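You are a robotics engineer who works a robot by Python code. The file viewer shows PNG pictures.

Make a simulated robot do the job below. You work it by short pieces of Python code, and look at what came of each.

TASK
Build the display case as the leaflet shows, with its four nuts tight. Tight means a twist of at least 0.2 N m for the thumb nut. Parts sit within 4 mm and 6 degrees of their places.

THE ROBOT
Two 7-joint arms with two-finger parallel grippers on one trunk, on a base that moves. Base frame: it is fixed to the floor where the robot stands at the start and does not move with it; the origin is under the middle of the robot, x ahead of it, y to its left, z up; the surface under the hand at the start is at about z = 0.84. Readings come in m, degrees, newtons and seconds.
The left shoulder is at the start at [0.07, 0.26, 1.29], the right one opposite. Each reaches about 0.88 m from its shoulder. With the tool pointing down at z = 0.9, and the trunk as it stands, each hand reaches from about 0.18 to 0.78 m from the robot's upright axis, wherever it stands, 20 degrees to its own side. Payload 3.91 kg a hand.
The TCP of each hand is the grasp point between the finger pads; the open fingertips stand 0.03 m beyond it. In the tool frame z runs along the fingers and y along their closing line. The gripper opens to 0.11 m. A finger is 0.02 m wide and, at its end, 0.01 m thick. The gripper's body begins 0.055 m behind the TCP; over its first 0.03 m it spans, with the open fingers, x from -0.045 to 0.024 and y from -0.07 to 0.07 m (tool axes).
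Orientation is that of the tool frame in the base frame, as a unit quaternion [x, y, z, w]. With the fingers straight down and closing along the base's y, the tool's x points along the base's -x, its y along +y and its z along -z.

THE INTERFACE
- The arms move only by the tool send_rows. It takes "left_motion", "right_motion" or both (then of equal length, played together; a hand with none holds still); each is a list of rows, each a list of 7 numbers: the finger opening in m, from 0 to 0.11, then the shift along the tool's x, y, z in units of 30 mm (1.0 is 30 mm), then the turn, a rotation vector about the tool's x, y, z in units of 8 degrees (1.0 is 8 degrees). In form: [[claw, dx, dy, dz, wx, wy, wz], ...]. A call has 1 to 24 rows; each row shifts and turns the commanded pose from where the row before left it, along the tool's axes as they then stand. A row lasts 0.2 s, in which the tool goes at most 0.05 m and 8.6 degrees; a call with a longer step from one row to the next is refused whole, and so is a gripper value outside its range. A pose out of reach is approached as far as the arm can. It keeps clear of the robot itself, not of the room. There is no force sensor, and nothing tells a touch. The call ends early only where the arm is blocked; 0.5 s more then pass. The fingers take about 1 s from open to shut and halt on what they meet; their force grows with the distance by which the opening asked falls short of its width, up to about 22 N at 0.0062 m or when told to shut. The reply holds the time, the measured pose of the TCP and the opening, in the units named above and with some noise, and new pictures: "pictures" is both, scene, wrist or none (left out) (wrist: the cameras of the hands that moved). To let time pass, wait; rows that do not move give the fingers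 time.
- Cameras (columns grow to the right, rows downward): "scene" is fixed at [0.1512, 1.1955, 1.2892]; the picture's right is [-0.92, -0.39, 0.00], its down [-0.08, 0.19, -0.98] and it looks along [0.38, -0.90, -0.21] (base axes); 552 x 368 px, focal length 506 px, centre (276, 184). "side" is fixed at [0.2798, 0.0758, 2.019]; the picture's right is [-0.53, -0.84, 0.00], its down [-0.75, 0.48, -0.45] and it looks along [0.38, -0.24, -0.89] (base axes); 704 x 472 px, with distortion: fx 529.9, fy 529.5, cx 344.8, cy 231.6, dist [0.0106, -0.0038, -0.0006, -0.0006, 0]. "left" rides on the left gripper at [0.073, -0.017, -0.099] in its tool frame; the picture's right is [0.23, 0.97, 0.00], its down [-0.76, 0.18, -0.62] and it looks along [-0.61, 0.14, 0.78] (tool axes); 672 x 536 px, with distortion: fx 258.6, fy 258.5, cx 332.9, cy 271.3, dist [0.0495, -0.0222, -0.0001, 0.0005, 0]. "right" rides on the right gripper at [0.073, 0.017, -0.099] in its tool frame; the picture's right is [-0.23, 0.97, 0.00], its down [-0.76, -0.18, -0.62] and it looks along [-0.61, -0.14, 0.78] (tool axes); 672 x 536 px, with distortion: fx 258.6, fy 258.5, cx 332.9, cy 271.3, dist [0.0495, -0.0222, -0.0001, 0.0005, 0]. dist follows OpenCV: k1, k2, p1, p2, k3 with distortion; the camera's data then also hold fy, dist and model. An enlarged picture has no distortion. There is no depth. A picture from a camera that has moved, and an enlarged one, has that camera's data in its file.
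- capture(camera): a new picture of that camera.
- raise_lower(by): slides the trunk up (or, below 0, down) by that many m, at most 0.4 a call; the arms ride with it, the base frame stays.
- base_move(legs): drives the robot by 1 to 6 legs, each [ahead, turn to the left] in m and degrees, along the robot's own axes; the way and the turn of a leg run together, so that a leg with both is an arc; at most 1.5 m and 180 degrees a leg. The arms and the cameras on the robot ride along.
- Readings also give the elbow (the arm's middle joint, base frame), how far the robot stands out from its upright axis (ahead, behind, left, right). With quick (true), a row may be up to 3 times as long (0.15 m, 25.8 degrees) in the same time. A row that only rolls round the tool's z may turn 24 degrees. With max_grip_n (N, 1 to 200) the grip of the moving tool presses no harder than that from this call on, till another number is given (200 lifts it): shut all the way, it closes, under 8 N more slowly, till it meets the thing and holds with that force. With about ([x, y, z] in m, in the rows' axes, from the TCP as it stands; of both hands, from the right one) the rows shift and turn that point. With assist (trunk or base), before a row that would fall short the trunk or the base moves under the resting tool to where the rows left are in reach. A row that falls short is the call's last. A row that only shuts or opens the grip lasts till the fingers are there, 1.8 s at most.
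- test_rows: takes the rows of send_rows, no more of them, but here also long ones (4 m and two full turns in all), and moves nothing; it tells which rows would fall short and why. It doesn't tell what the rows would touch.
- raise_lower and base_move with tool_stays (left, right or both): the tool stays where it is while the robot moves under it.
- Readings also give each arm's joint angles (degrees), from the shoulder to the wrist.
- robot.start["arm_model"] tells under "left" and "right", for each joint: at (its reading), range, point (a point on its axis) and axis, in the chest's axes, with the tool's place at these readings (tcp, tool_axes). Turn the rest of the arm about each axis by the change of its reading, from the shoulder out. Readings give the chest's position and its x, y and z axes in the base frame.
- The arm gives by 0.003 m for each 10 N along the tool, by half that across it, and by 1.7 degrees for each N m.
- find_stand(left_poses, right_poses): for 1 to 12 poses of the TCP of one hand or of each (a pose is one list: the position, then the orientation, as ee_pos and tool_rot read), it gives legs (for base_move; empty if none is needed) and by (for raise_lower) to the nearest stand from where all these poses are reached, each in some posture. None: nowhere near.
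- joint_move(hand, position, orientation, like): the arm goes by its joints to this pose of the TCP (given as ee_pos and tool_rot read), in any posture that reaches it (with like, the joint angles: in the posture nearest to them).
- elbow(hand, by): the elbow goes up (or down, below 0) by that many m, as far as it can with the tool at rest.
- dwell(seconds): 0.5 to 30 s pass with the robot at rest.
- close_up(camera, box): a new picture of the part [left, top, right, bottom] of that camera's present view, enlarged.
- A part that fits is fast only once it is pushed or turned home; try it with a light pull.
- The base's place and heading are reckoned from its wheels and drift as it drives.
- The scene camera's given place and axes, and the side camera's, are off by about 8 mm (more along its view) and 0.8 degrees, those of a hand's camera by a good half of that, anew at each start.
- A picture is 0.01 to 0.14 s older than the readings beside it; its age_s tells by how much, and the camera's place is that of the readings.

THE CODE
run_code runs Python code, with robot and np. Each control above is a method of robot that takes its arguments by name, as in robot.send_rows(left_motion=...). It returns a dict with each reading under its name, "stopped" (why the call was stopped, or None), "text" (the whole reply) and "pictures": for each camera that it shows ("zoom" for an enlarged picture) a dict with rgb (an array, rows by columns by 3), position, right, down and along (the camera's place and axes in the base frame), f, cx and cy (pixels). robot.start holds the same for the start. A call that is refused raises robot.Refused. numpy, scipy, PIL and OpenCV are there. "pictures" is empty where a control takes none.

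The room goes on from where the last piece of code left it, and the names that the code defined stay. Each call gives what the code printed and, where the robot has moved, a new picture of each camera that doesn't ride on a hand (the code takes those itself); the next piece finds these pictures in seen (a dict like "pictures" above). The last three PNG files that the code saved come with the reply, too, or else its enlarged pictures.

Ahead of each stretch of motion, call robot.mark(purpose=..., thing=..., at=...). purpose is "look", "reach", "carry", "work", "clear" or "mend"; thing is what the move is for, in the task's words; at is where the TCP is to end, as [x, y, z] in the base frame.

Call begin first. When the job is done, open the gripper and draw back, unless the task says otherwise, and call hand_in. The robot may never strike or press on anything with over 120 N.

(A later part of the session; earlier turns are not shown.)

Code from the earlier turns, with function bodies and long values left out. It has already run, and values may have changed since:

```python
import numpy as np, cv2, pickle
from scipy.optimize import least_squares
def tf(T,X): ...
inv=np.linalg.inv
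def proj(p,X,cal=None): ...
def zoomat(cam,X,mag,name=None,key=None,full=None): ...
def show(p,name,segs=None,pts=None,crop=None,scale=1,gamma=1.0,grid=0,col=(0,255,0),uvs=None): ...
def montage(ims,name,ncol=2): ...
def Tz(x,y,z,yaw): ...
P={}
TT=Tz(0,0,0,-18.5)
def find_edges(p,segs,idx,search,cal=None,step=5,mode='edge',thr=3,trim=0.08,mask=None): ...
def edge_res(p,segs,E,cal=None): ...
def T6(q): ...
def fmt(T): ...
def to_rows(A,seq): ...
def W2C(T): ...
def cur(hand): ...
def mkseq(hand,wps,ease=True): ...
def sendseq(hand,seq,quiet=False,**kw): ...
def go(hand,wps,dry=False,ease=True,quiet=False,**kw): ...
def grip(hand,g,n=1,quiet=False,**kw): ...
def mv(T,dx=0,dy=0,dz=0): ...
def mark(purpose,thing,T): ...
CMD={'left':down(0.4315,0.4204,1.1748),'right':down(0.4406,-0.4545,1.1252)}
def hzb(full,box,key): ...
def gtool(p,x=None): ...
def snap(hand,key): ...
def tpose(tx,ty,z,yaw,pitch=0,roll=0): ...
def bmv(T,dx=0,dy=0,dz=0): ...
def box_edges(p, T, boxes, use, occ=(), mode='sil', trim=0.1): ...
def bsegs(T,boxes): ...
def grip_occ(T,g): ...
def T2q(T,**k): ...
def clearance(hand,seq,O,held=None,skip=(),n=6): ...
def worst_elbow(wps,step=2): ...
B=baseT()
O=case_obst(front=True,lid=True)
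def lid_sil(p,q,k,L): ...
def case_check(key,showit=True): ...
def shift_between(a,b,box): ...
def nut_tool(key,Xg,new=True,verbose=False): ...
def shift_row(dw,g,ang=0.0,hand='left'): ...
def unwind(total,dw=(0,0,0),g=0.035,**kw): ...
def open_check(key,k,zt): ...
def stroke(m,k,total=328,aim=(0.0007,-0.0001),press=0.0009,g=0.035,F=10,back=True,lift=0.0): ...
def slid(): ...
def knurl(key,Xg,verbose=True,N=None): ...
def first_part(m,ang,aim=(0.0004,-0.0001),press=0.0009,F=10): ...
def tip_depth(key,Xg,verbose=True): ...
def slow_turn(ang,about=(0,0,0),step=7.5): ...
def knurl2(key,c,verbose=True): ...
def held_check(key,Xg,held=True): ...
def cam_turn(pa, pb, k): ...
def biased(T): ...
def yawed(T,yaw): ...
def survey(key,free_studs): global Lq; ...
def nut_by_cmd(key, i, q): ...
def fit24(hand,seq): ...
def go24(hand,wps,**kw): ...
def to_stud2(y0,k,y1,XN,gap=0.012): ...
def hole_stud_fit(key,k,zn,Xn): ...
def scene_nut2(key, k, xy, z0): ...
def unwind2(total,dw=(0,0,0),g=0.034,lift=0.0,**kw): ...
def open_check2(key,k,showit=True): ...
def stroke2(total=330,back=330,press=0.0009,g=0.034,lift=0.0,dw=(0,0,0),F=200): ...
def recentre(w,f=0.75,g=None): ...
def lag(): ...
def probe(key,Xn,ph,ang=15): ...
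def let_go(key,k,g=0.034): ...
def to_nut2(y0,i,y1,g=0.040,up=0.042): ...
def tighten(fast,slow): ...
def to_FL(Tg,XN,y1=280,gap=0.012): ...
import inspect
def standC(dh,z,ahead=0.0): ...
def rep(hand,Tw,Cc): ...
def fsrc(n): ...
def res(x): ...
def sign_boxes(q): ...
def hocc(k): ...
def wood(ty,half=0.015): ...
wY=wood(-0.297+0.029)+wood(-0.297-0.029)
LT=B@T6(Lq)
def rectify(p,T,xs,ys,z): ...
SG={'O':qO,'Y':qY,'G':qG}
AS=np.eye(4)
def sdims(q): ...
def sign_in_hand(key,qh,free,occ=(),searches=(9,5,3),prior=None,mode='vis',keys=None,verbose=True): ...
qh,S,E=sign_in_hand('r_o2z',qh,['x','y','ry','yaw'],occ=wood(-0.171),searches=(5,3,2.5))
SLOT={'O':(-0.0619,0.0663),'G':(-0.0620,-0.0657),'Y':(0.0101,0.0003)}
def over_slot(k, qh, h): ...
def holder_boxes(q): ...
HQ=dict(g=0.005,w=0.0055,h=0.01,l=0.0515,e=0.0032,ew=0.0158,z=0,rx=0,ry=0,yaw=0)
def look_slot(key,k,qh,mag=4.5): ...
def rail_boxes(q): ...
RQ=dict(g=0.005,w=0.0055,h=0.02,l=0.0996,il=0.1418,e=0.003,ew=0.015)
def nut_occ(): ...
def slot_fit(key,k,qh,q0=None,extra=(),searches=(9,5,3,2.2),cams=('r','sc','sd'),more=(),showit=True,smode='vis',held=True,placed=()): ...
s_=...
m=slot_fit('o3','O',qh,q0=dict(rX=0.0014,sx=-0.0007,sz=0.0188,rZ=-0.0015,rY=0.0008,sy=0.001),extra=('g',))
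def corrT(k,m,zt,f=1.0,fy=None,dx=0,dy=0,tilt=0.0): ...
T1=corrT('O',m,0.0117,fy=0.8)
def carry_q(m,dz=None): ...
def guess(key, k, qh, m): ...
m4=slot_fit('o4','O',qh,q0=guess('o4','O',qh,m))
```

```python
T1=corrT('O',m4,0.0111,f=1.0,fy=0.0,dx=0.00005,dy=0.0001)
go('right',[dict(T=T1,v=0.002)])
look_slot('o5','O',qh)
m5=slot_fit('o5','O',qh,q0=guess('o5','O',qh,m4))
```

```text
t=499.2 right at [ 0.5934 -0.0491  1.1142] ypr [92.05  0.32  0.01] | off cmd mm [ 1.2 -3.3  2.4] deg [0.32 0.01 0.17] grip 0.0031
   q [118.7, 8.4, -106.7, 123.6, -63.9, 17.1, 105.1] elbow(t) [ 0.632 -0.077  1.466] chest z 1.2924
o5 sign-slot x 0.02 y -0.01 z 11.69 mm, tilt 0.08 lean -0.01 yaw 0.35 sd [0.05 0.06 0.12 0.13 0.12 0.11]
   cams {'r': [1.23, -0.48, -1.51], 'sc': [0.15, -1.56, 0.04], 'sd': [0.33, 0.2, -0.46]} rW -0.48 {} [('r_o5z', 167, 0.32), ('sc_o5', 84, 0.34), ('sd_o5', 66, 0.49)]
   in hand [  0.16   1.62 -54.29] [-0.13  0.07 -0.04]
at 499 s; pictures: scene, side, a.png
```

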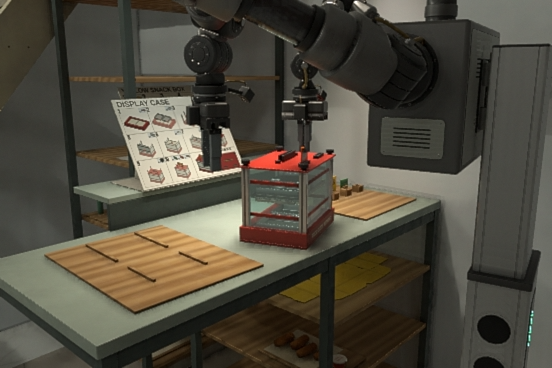

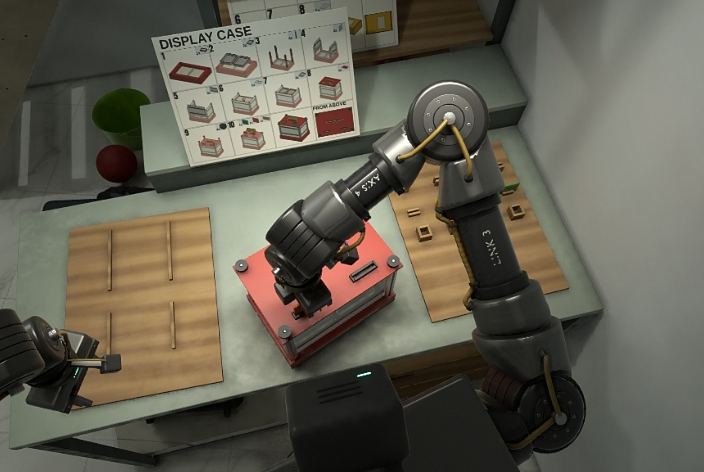

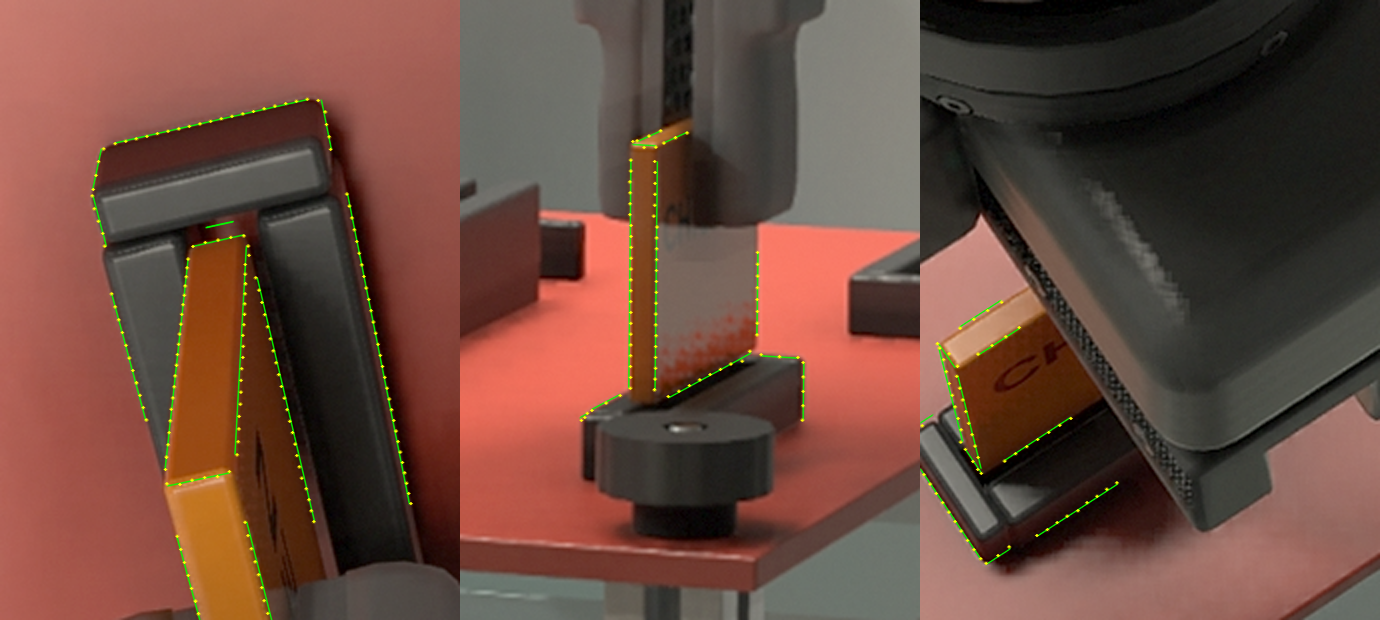

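```python
T1=corrT('O',m5,0.0072,f=1.0,fy=0.5,dx=-0.00005,dy=0.00035)
go('right',[dict(T=T1,v=0.002)])
look_slot('o6','O',qh)
m6=slot_fit('o6','O',qh,q0=guess('o6','O',qh,m5))
```

```text
t=500.2 right at [ 0.5941 -0.0487  1.1093] ypr [91.88  0.33 -0.16] | off cmd mm [ 2.  -3.2  2. ] deg [0.32 0.17 0.19] grip 0.0031
   q [118.1, 8.4, -107.0, 123.5, -63.8, 16.4, 104.9] elbow(t) [ 0.633 -0.076  1.462] chest z 1.2924
o6 sign-slot x 0.26 y -0.19 z 6.83 mm, tilt 0.30 lean 0.01 yaw 0.29 sd [0.05 0.13 0.15 0.2  0.17 0.13]
   cams {'r': [1.73, 0.25, -1.28], 'sc': [0.2, -1.58, -0.03], 'sd': [0.46, 0.18, -0.51]} rW -0.56 {} [('r_o6z', 183, 0.35), ('sc_o6', 66, 0.35), ('sd_o6', 55, 0.35)]
   in hand [  0.15   1.73 -54.34] [-0.02  0.11 -0.05]
at 500 s; pictures: scene, side, a.png
```

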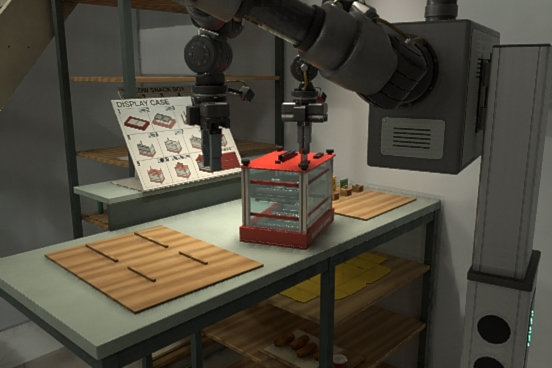

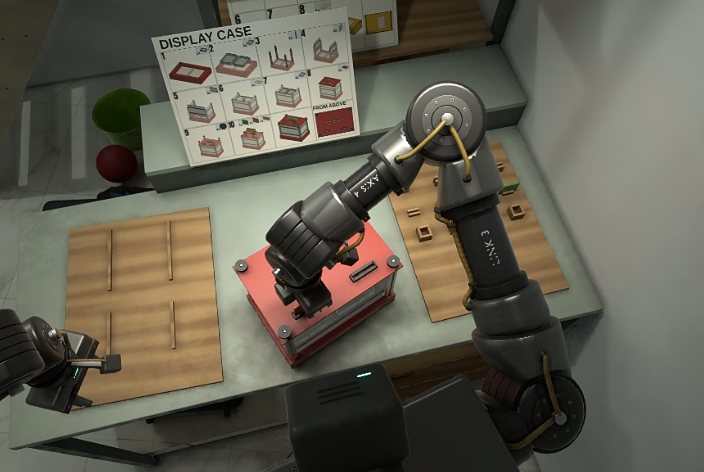

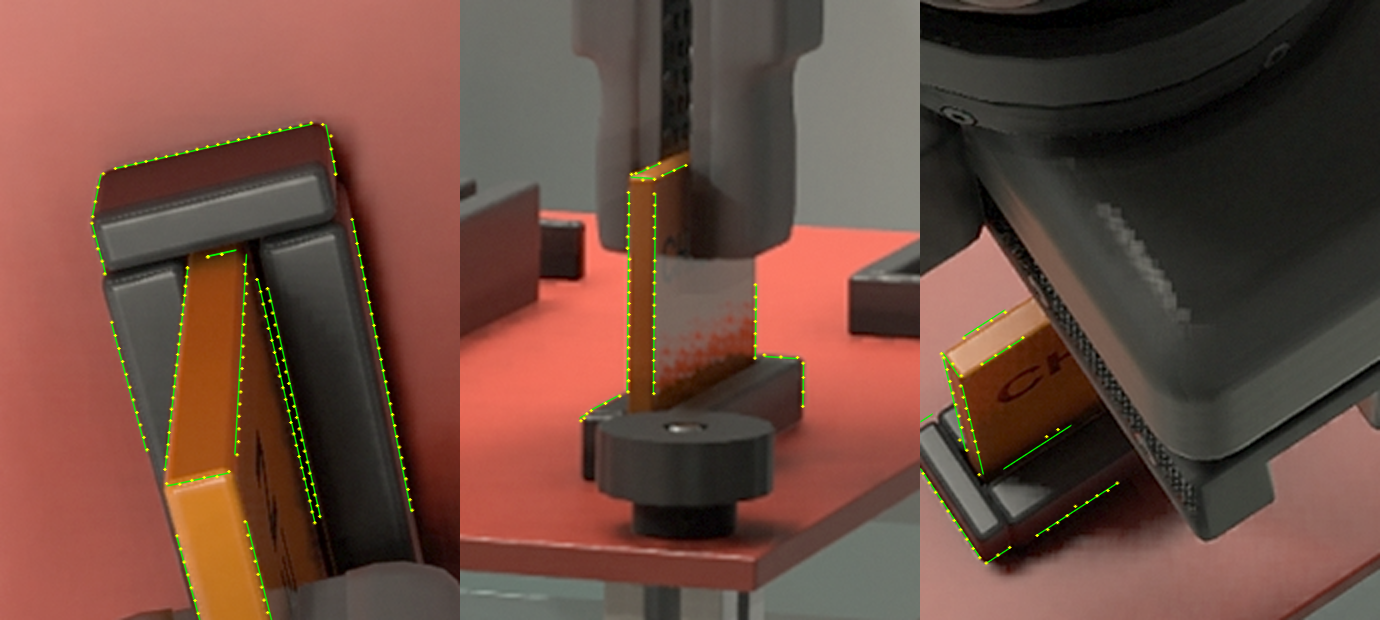

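```python
T1=corrT('O',m6,-0.0025,f=1.0,fy=0.0,dx=-0.0001,dy=0.0003)
mark('work','orange sign (CHICKEN)',T1)
go('right',[dict(T=T1,v=0.004)])
look_slot('o7','O',qh)
m7=slot_fit('o7','O',qh,q0=guess('o7','O',qh,m6)); slid()
```

```text
t=501.5 right at [ 0.5931 -0.0465  1.1047] ypr [91.56  0.08 -0.08] | off cmd mm [ 1.4 -1.5  6.7] deg [ 0.08  0.08 -0.14] grip 0.0031
   q [117.9, 7.6, -108.2, 123.3, -62.9, 15.6, 105.4] elbow(t) [ 0.636 -0.069  1.462] chest z 1.2924
o7 sign-slot x 0.12 y 0.51 z 0.28 mm, tilt -0.04 lean 0.14 yaw 0.06 sd [0.1  0.14 0.15 0.19 0.19 0.12]
   cams {'r': [1.23, -0.23, -1.2], 'sc': [0.22, -1.61, -0.06], 'sd': [0.41, 0.18, -0.61]} rW -0.30 {} [('r_o7z', 134, 0.22), ('sc_o7', 55, 0.42), ('sd_o7', 51, 0.4)]
   in hand [ -0.02   1.79 -54.82] [-0.19  0.42  0.27]
base shift, scene px (0.62 mm): (array([-0.01, -0.14]), 0.998) (array([0.03, 0.05]), 0.999)
at 502 s; pictures: scene, side, a.png
```

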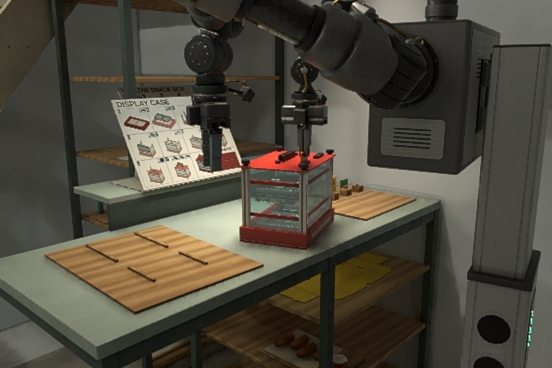

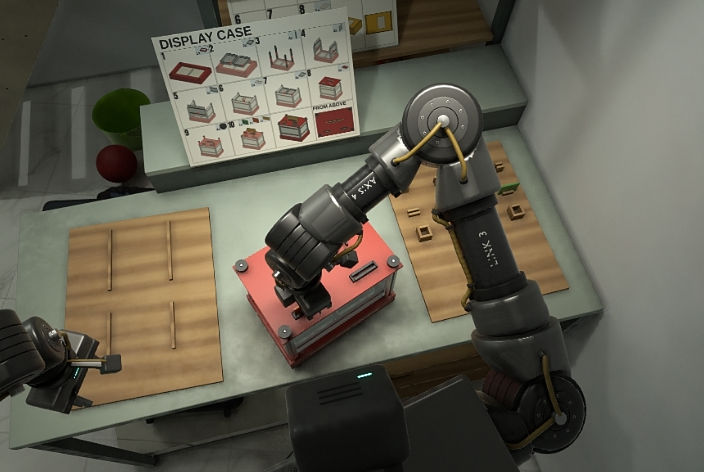

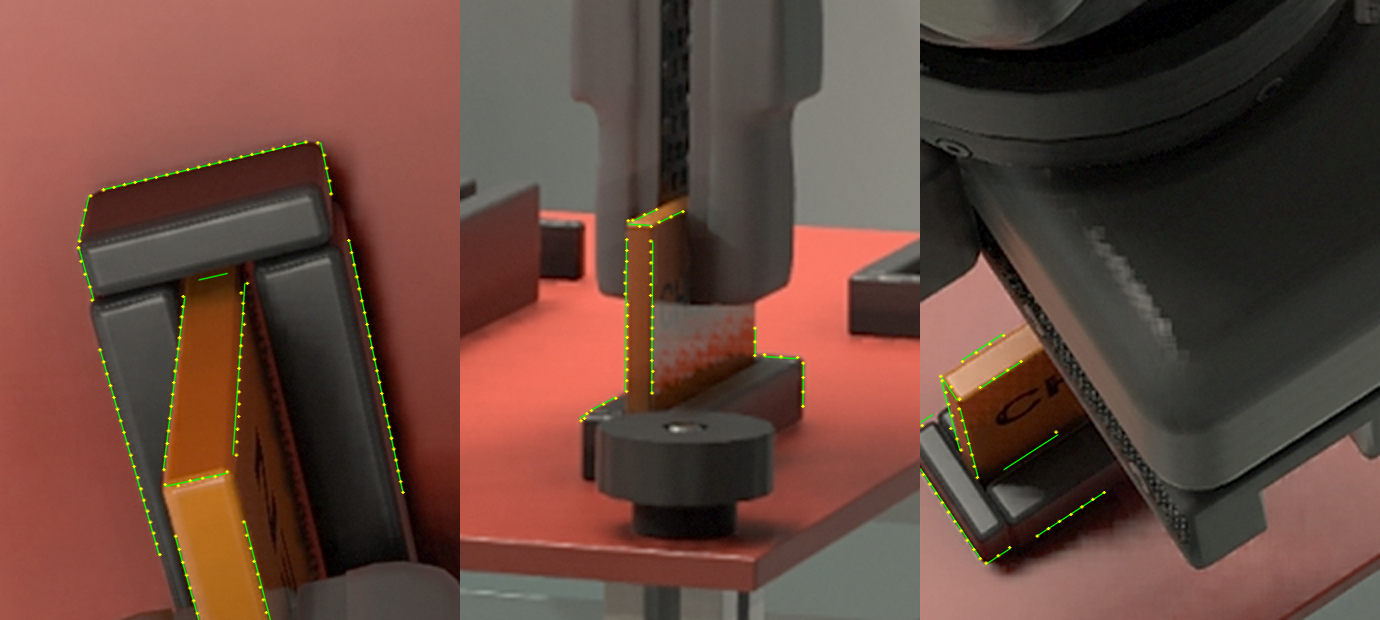

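```python
Tseat=cur('right').copy()
T1=mv(Tseat,dz=0.0048)
mark('work','orange sign (CHICKEN)',T1)
go('right',[dict(T=T1,v=0.004)])
look_slot('o8','O',qh)
m8=slot_fit('o8','O',qh,q0=guess('o8','O',qh,m7))
```

```text
t=502.3 right at [ 0.5936 -0.0474  1.1052] ypr [91.72  0.   -0.16] | off cmd mm [ 1.9 -2.4  2.4] deg [-0.    0.16  0.02] grip 0.0031
   q [118.2, 7.7, -108.0, 123.5, -63.0, 15.9, 105.5] elbow(t) [ 0.633 -0.072  1.461] chest z 1.2917
o8 sign-slot x 0.09 y 0.50 z 1.75 mm, tilt -0.19 lean 0.18 yaw 0.09 sd [0.1  0.14 0.15 0.19 0.19 0.12]
   cams {'r': [2.16, -0.42, -1.59], 'sc': [0.26, -1.61, -0.08], 'sd': [0.49, 0.15, -0.67]} rW -0.21 {} [('r_o8z', 138, 0.23), ('sc_o8', 58, 0.41), ('sd_o8', 54, 0.43)]
   in hand [ -0.05   1.77 -55.  ] [-0.31  0.49  0.23]
at 502 s; pictures: scene, side, a.png
```

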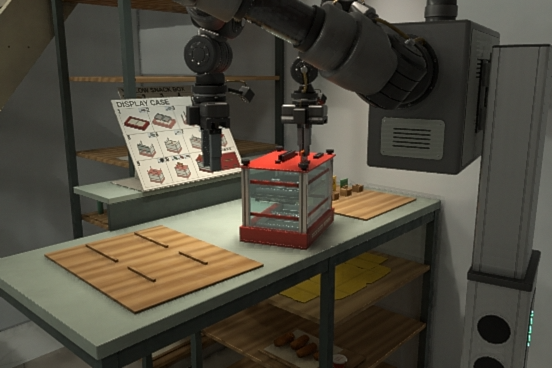

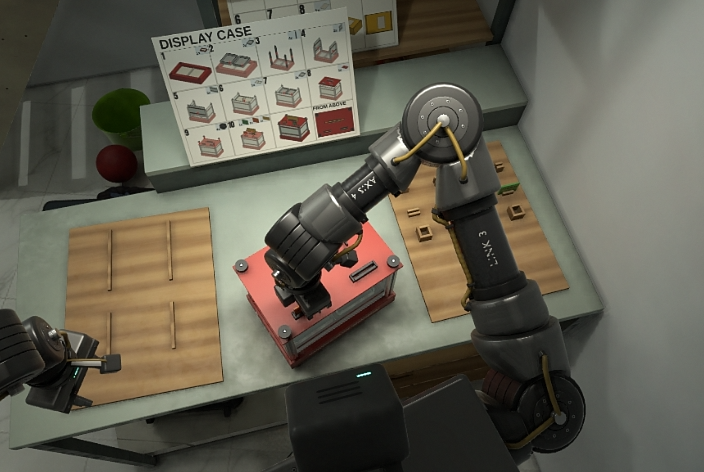

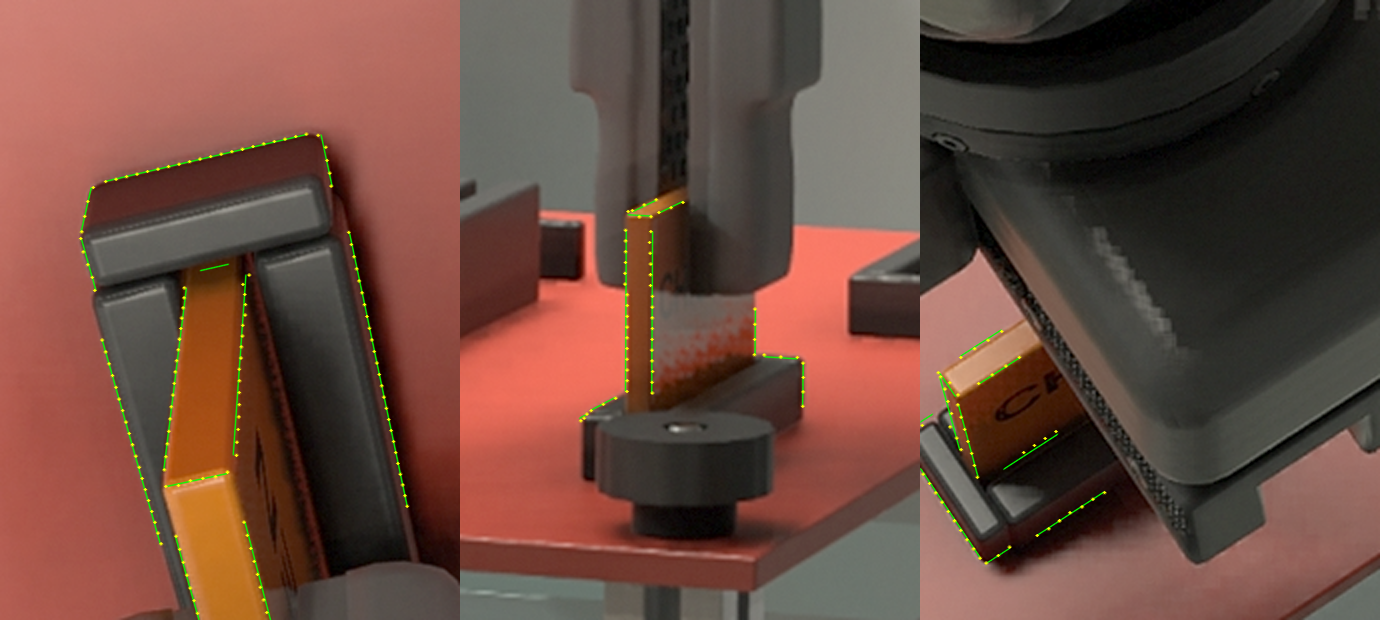

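```python
T1=mv(Tseat,dz=-0.0028)
mark('work','orange sign (CHICKEN)',T1)
go('right',[dict(T=T1,v=0.004)])
look_slot('o9','O',qh)
m9=slot_fit('o9','O',qh,q0=guess('o9','O',qh,m7),showit=False); slid()
print(shift_between(P['sc_o7'],P['sc_o9'],(238,138,268,170)))
montage([show(P['sc_o7'],None,gamma=0.7),show(P['sc_o9'],None,gamma=0.7)],'a.png')
```

```text
t=503.1 right at [ 0.5933 -0.0468  1.1037] ypr [91.56  0.08  0.24] | off cmd mm [ 1.6 -1.8  8.5] deg [ 0.09 -0.24 -0.14] grip 0.0031
   q [117.9, 7.7, -108.1, 123.7, -63.0, 15.3, 105.7] elbow(t) [ 0.637 -0.069  1.461] chest z 1.292
o9 sign-slot x -0.00 y 0.52 z 0.28 mm, tilt -0.00 lean -0.36 yaw 0.02 sd [0.1  0.14 0.14 0.19 0.18 0.13]
   cams {'r': [2.1, -0.26, -1.64], 'sc': [0.22, -1.67, -0.09], 'sd': [0.43, 0.19, -0.71]} rW -0.28 {} [('r_o9z', 132, 0.23), ('sc_o9', 54, 0.27), ('sd_o9', 48, 0.4)]
   in hand [  0.08   1.83 -54.85] [-0.19  0.22  0.26]
base shift, scene px (0.62 mm): (array([ 0.  , -0.16]), 0.997) (array([0.02, 0.06]), 0.999)
(array([1.43, 0.35]), 0.994)
at 503 s; pictures: scene, side, a.png
```

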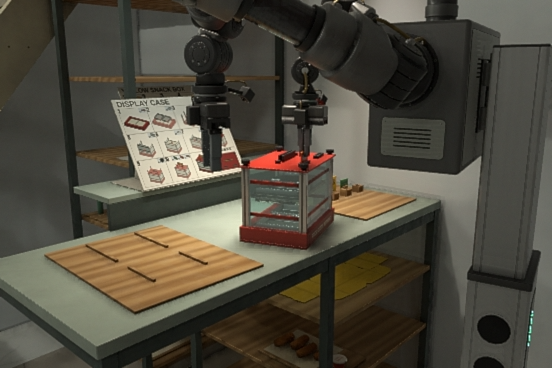

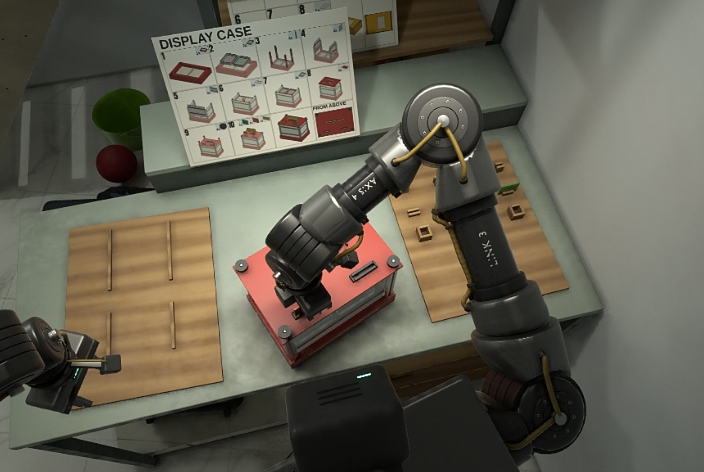

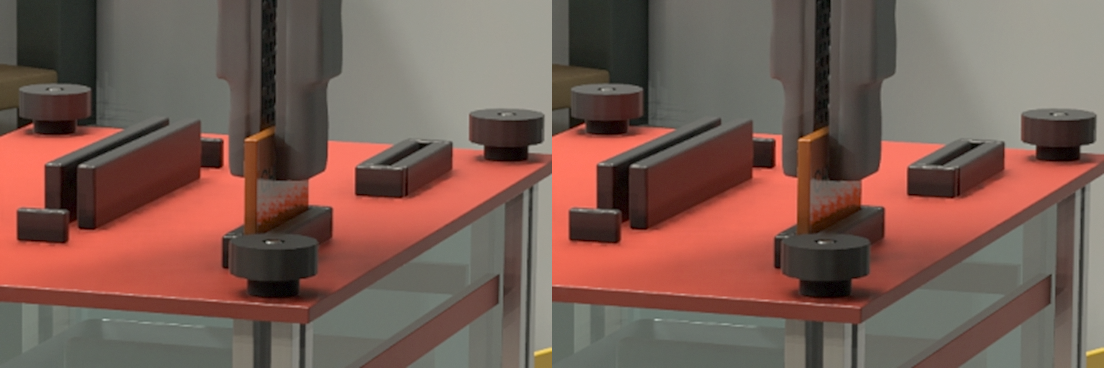

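```python
T0=mv(Tseat,dz=0.0018)
mark('clear','orange sign (CHICKEN)',mv(T0,dz=0.04))
sendseq('right',[(W2C(T0),0.0),(W2C(T0),0.02)])
O['signO']=(LT@Tz(*SLOT['O'],0,0),(0,0,0.019),(0.002,0.025,0.019))
qY=SG['Y']; qY.update(x=0.8261,H=0.058,L=0.14); O['signY']=(TT@T6(qY),(0,0,0.029),(0.002,0.07,0.029))
Tg=tpose(qY['x'],qY['y']+0.0022,0.9155,90-18.5+0.38)
wps=[dict(T=mv(T0,dz=0.04),v=0.014,b=0.015),dict(T=tpose(0.76,-0.13,1.135,80),v=0.048,b=0.06),dict(T=mv(Tg,dz=0.07),v=0.045,b=0.02),dict(T=mv(Tg,dz=0.03),v=0.018,b=0.005),dict(T=Tg,v=0.011)]
seq=fit24('right',mkseq('right',wps)); print(len(seq)); clearance('right',seq,O); worst_elbow(wps,4)
print(robot.test_rows(right_motion=to_rows(CMD['right'],seq))['text'][:300])
look_slot('o10','O',qh)
montage([show(P['sc_o10'],None,gamma=0.7),show(P['r_o10z'],None,gamma=0.7)],'a.png')
```

```text
t=504.0 right at [ 0.5925 -0.0468  1.1024] ypr [91.56  0.08  0.08] | off cmd mm [ 0.8 -1.8  2.6] deg [ 0.08 -0.08 -0.14] grip 0.0202
   q [117.8, 7.7, -108.1, 123.7, -63.1, 15.2, 105.8] elbow(t) [ 0.634 -0.072  1.459] chest z 1.2918
24
closest: [('tip-1', 'signY', 8, 21), ('tip1', 'signO', 8, 0), ('tip-1', 'signO', 8, 0), ('tip1', 'signY', 8, 23), ('fin-1', 'signY', 9, 23), ('fin1', 'signY', 10, 23)]
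[(0, np.float64(0.0), np.float64(-0.075), 8), (4, np.float64(0.0), np.float64(-0.122), 15), (8, np.float64(0.0), np.float64(-0.249), 35), (12, np.float64(0.0), np.float64(-0.316), 46), (16, np.float64(0.0), np.float64(-0.346), 53), (20, np.float64(0.0), np.float64(-0.337), 51), (23, np.float64(0.0), np.float64(-0.331), 50)]
every row is in reach
at 504 s; pictures: scene, side, a.png
```

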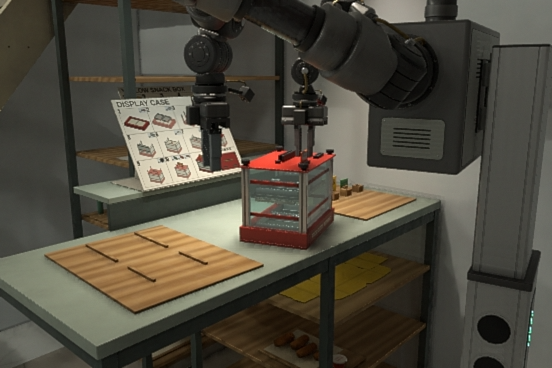

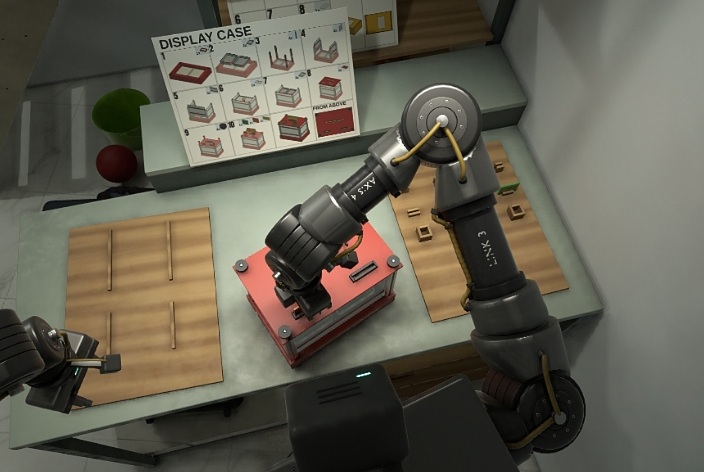

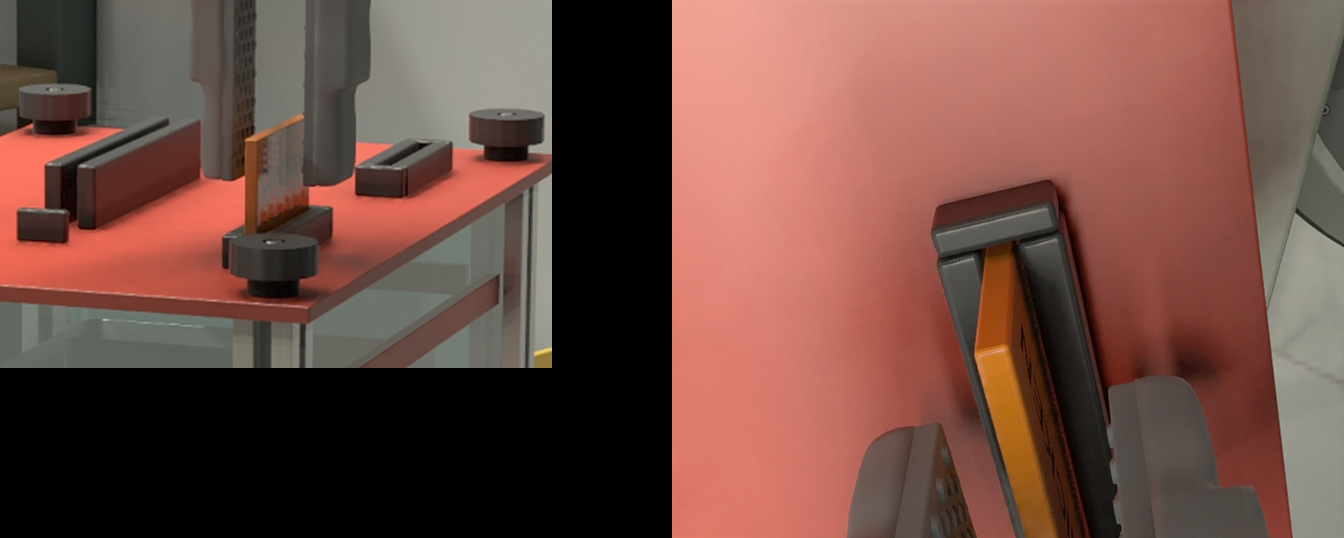

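```python
wps[1]['g']=0.024
mark('reach','yellow sign (RISOLES)',Tg)
go24('right',wps)
p=snap('right','r_y1'); qh=T2q(inv(gtool(p)@AS)@TT@T6(qY),**sdims(qY)); print({k:round(v,4) for k,v in qh.items()})
z=hzb(p,[200,20,530,283+30],'r_y1z')
S=bsegs(TT@T6(qY),sign_boxes(qY))
montage([show(p,None,gamma=0.8),show(z,None,segs=S,gamma=0.8)],'a.png')
```

```text
t=509.4 right at [ 0.69   -0.5436  0.917 ] ypr [71.96  0.09  0.07] | off cmd mm [-0.2 -2.8  1.5] deg [ 0.07 -0.09  0.08] grip 0.0241
   q [91.1, 48.9, -122.0, 63.1, -61.9, 14.3, 27.6] elbow(t) [ 0.61  -0.325  1.28 ] chest z 1.2903
{'t': 0.004, 'L': 0.14, 'H': 0.058, 'x': np.float64(-0.0009), 'y': np.float64(-0.0003), 'z': np.float64(-0.0683), 'rx': np.float64(-0.0841), 'ry': np.float64(0.377), 'yaw': np.float64(-0.047)}
at 509 s; pictures: scene, side, a.png
```

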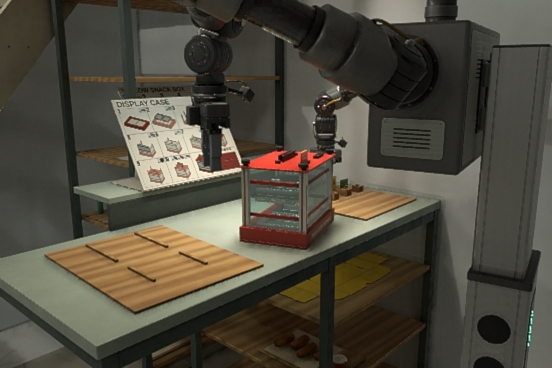

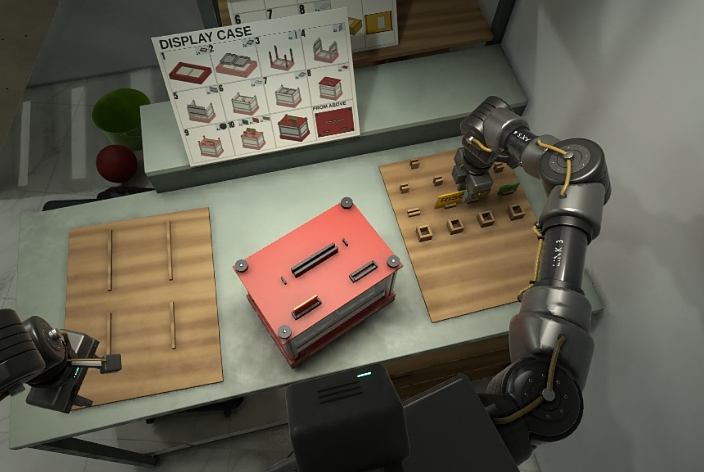

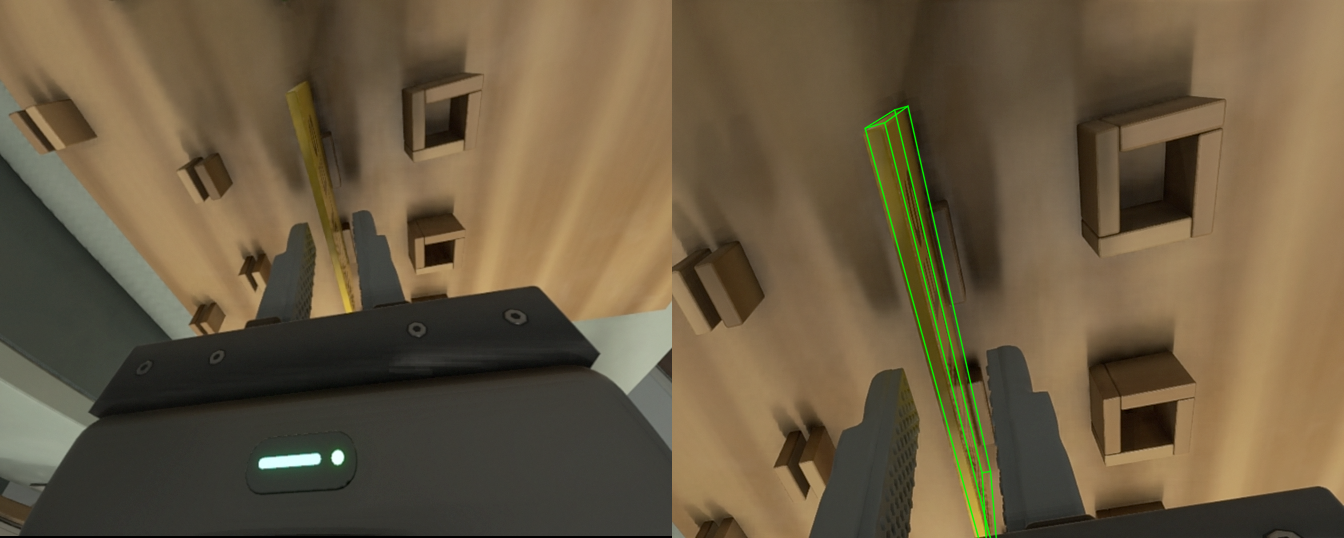

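```python
qh1,S,E=sign_in_hand('r_y1z',qh,['x','y','ry','yaw'],occ=wY,searches=(4,3,2.2),prior={'ry':1.0})
crop=(150,70,400,538)
montage([show(P['r_y1z'],None,segs=S,gamma=0.7,crop=crop,scale=2,uvs=E[0][:,2:4]),show(P['r_y1z'],None,gamma=0.7,crop=crop,scale=2)],'a.png')
print('top offset',qh1['x']+0.05*np.radians(qh1['ry']))
```

```text
r_y1z in hand: xyz [  0.9    0.24 -68.33] rx ry yaw [-0.08 -0.42 -0.28] t L H [  4. 140.  58.] pts [139] res [0.31]
top offset 0.0005366358573669818
at 509 s; pictures: a.png
```

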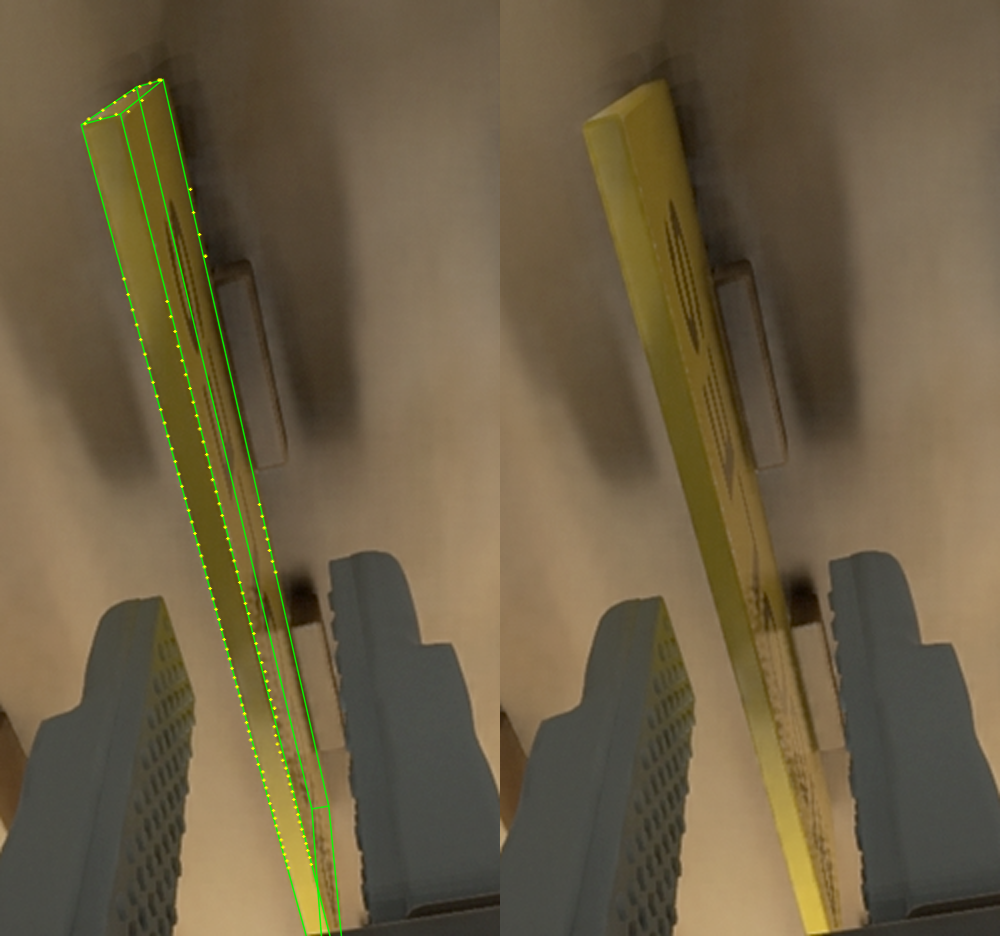

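```python
grip('right',0.0)
qh=dict(qh1,x=0.00015,ry=0,yaw=0)
p=snap('right','r_y2'); z=hzb(p,[200,20,530,313],'r_y2z')
qh,S,E=sign_in_hand('r_y2z',qh,['x','y','ry','yaw'],occ=wY,searches=(4,3,2.2),prior={'ry':1.0})
qn=dict(qh,x=0.00015,ry=0,rx=0,yaw=0.3)
T0=cur('right'); Th=bmv(over_slot('Y',qn,0.0245),0.0005,0.0008); print(fmt(Th))
O.pop('signY',None)
wps=[dict(T=mv(T0,dz=0.028),v=0.014,b=0.008),dict(T=tpose(0.785,-0.20,1.162,78),v=0.045,b=0.06),dict(T=mv(Th,dz=1.164-Th[2,3]),v=0.045,b=0.015),dict(T=Th,v=0.008)]
seq=fit24('right',mkseq('right',wps)); print(len(seq)); clearance('right',seq,O,held=(AS@T6(qh),sign_boxes(qh),0.004)); worst_elbow(wps,4)
print(robot.test_rows(right_motion=to_rows(CMD['right'],seq))['text'][:300])
montage([show(P['r_y2z'],None,segs=S,gamma=0.7,crop=crop,scale=1.5,uvs=E[0][:,2:4]),show(P['r_y2z'],None,gamma=0.7,crop=crop,scale=1.5)],'a.png')
```

```text
t=510.1 right at [ 0.6905 -0.5438  0.9168] ypr [71.8   0.16 -0.03] | off cmd mm [ 0.3 -3.   1.3] deg [ 0.16 -0.03 -0.08] grip 0.0027
   q [91.2, 48.9, -122.0, 63.1, -62.0, 14.3, 27.7] elbow(t) [ 0.61  -0.325  1.28 ] chest z 1.2904
r_y2z in hand: xyz [  0.21   0.1  -68.33] rx ry yaw [-0.08  0.14 -0.03] t L H [  4. 140.  58.] pts [98] res [0.26]
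[ 0.6663 -0.1082  1.1427] ypr [91.77 -0.   -0.  ]
21
closest: [('held0', 'rail', 5, 20), ('held0', 'table', 12, 0), ('held0', 'lid', 25, 20), ('held0', 'signG', 32, 0), ('tip1', 'rail', 43, 20), ('tip-1', 'rail', 43, 20)]
[(0, np.float64(0.0), np.float64(-0.334), 50), (4, np.float64(0.0), np.float64(-0.347), 53), (8, np.float64(0.0), np.float64(-0.323), 46), (12, np.float64(0.0), np.float64(-0.265), 37), (16, np.float64(0.0), np.float64(-0.161), 21), (20, np.float64(0.0), np.float64(-0.129), 16)]
every row is in reach
at 510 s; pictures: scene, side, a.png
```

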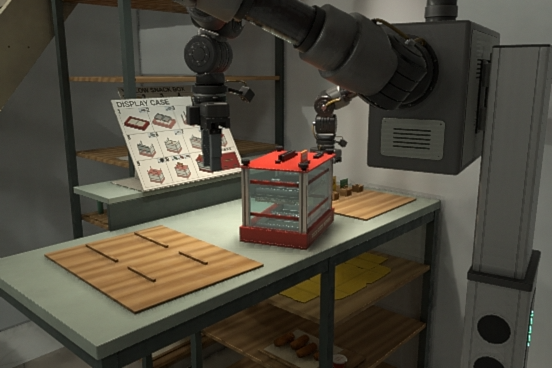

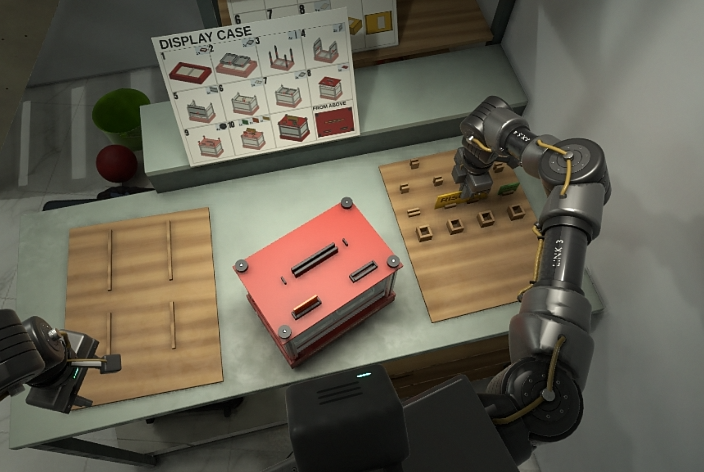

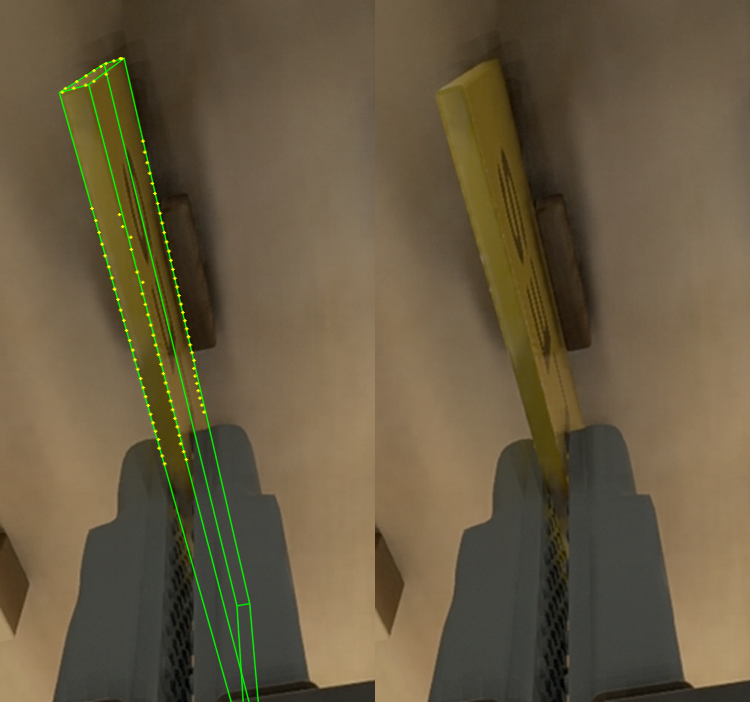

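```python
mark('carry','yellow sign (RISOLES)',Th)
go24('right',wps)
def look_rail(key,qh):
    p=snap('right','r_'+key); z=hzb(p,[190,35,440,235],'r_'+key+'z')
    c=zoomat('scene',tf(LT,[*SLOT['Y'],0.035]),6.5,key='sc_'+key); d=zoomat('side',tf(LT,[SLOT['Y'][0],0.035,0.02]),7,key='sd_'+key)
    return p,z,c,d,gtool(p)@AS@T6(qh)
p,z,c,d,Ts=look_rail('y3',qh)
RQ.update(g=0.005,w=0.0059,h=0.02,l=0.0998,il=0.141,e=0.0039,ew=0.0158)
S=bsegs(Ts,sign_boxes(qh))+bsegs(LT@Tz(*SLOT['Y'],0,0),rail_boxes(RQ))
print('sign in slot frame',{k:round(v,4) for k,v in T2q(inv(LT@Tz(*SLOT['Y'],0,0))@Ts).items()})
montage([show(z,None,gamma=0.7),show(z,None,gamma=0.7,segs=S),show(c,None,gamma=0.7,scale=1.22),show(d,None,gamma=0.8)],'a.png')
```

```text
t=514.9 right at [ 0.6662 -0.1082  1.1448] ypr [91.24  0.08  0.24] | off cmd mm [-0.1  0.1  2.1] deg [ 0.09 -0.24 -0.53] grip 0.0027
   q [120.7, 15.6, -110.8, 110.9, -68.0, 23.1, 85.0] elbow(t) [ 0.63  -0.127  1.473] chest z 1.2928
sign in slot frame {'x': np.float64(0.0011), 'y': np.float64(0.0007), 'z': np.float64(0.0263), 'rx': np.float64(-0.0289), 'ry': np.float64(-0.0682), 'yaw': np.float64(-0.8397)}
at 515 s; pictures: scene, side, a.png
```

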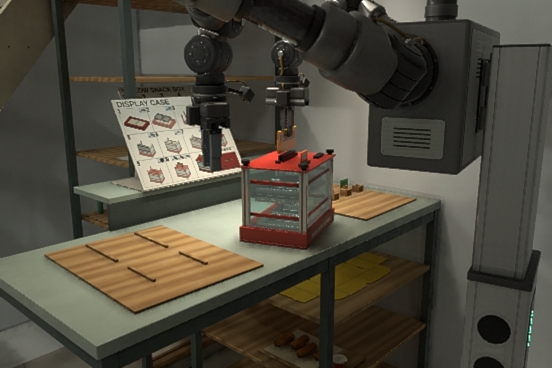

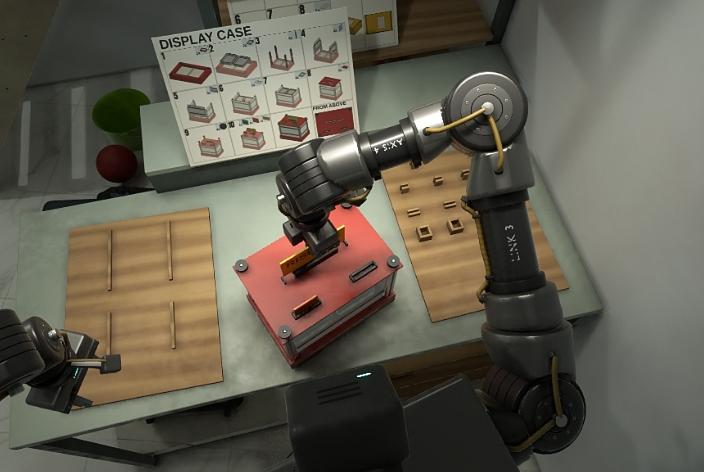

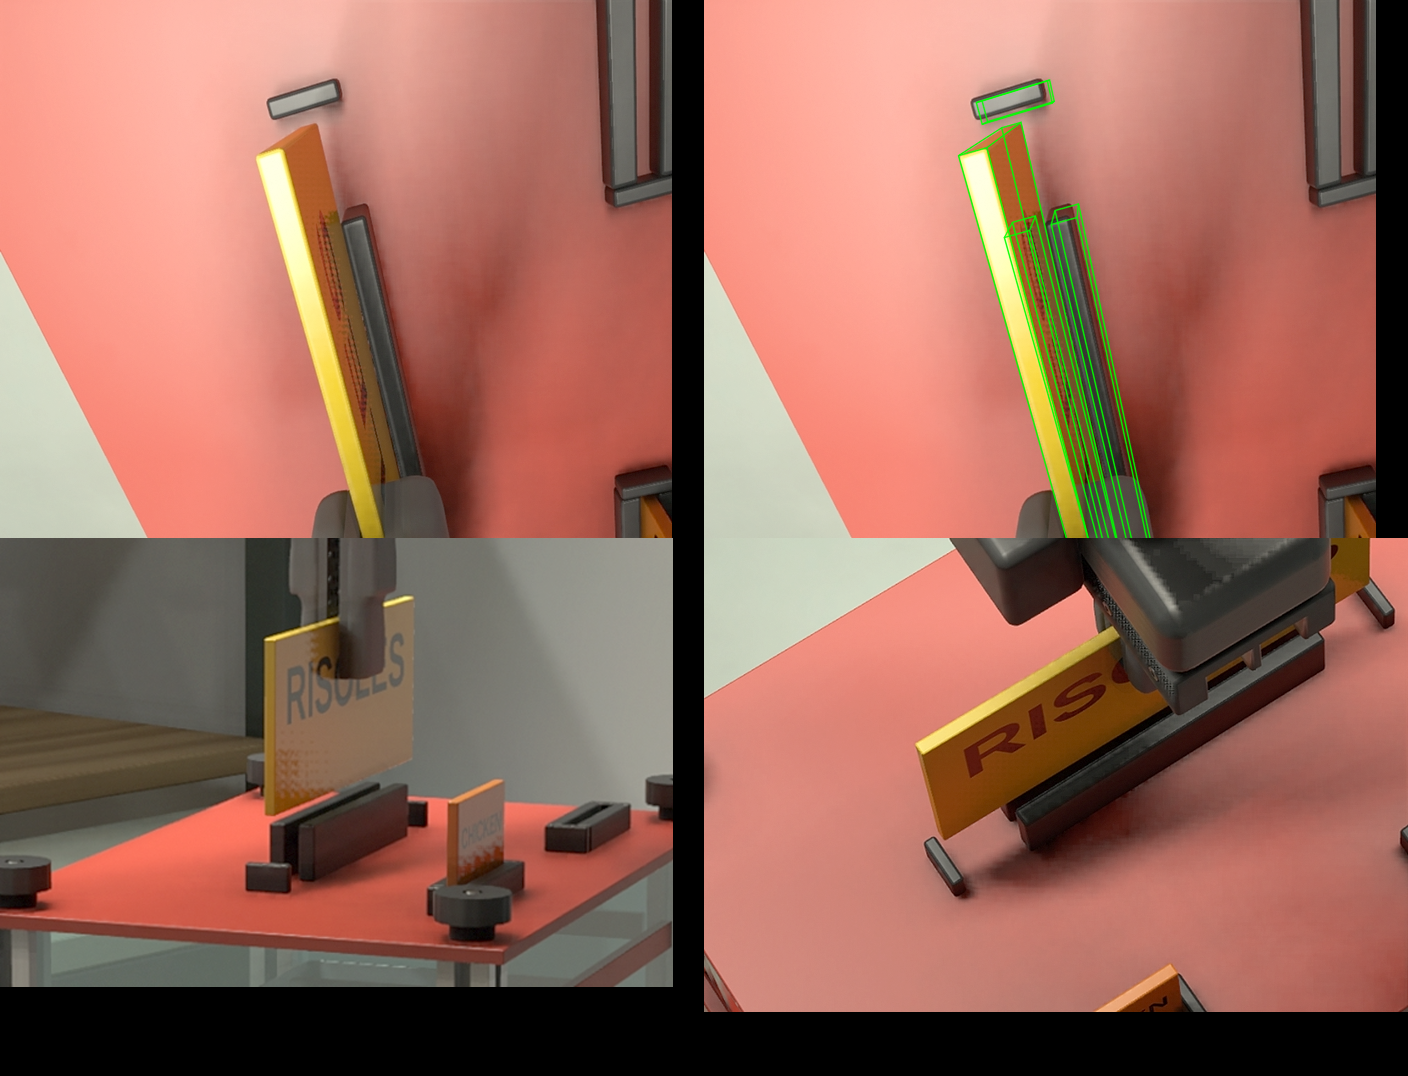

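```python
s_=open('/workdir/lib9.py').read()
s_=s_.replace("                elif k!='Y' and j<24 and abs(A_[1]-B_[1])<1e-6: pass","                elif k=='Y' and c!='r' and j<24 and abs(abs(A_[0])-q['g']/2)<1e-6 and abs(abs(B_[0])-q['g']/2)<1e-6 and A_[2]+B_[2]<0.03: pass\n                elif k!='Y' and j<24 and abs(A_[1]-B_[1])<1e-6: pass")
s_=s_.replace("[(Tt,(0,0,-0.105),(0.027,0.071,0.05)),","[(Tt,(0,0,-0.1),(0.028,0.073,0.056)),")
open('/workdir/lib9.py','w').write(s_); exec(s_)
m=slot_fit('y3','Y',qh,q0=dict(rX=0.0016,sx=-0.0005,sz=0.0278,rZ=-0.0015,rY=-0.0003,sy=0.001,rW=-0.3,syaw=-0.55),extra=('sH','sL','il','l','h'),placed=('O',),searches=(6,4,3,2.2))
```

```text
y3 sign-slot x -0.79 y 1.39 z 25.94 mm, tilt -0.00 lean -0.39 yaw -0.58 sd [0.08 0.06 0.15 0.08 0.12 0.07]
   cams {'r': [1.88, -0.74, -2.2], 'sc': [0.81, -3.35, 0.53], 'sd': [0.16, 0.25, -0.17]} rW -0.34 {'sH': 59.95, 'sL': 139.6, 'il': 141.07, 'l': 99.11, 'h': 19.29} [('r_y3z', 244, 0.41), ('sc_y3', 216, 0.33), ('sd_y3', 228, 0.27)]
   in hand [  0.32   0.06 -70.87] [-0.02  0.14 -0.11]
at 515 s; pictures: a.png
```

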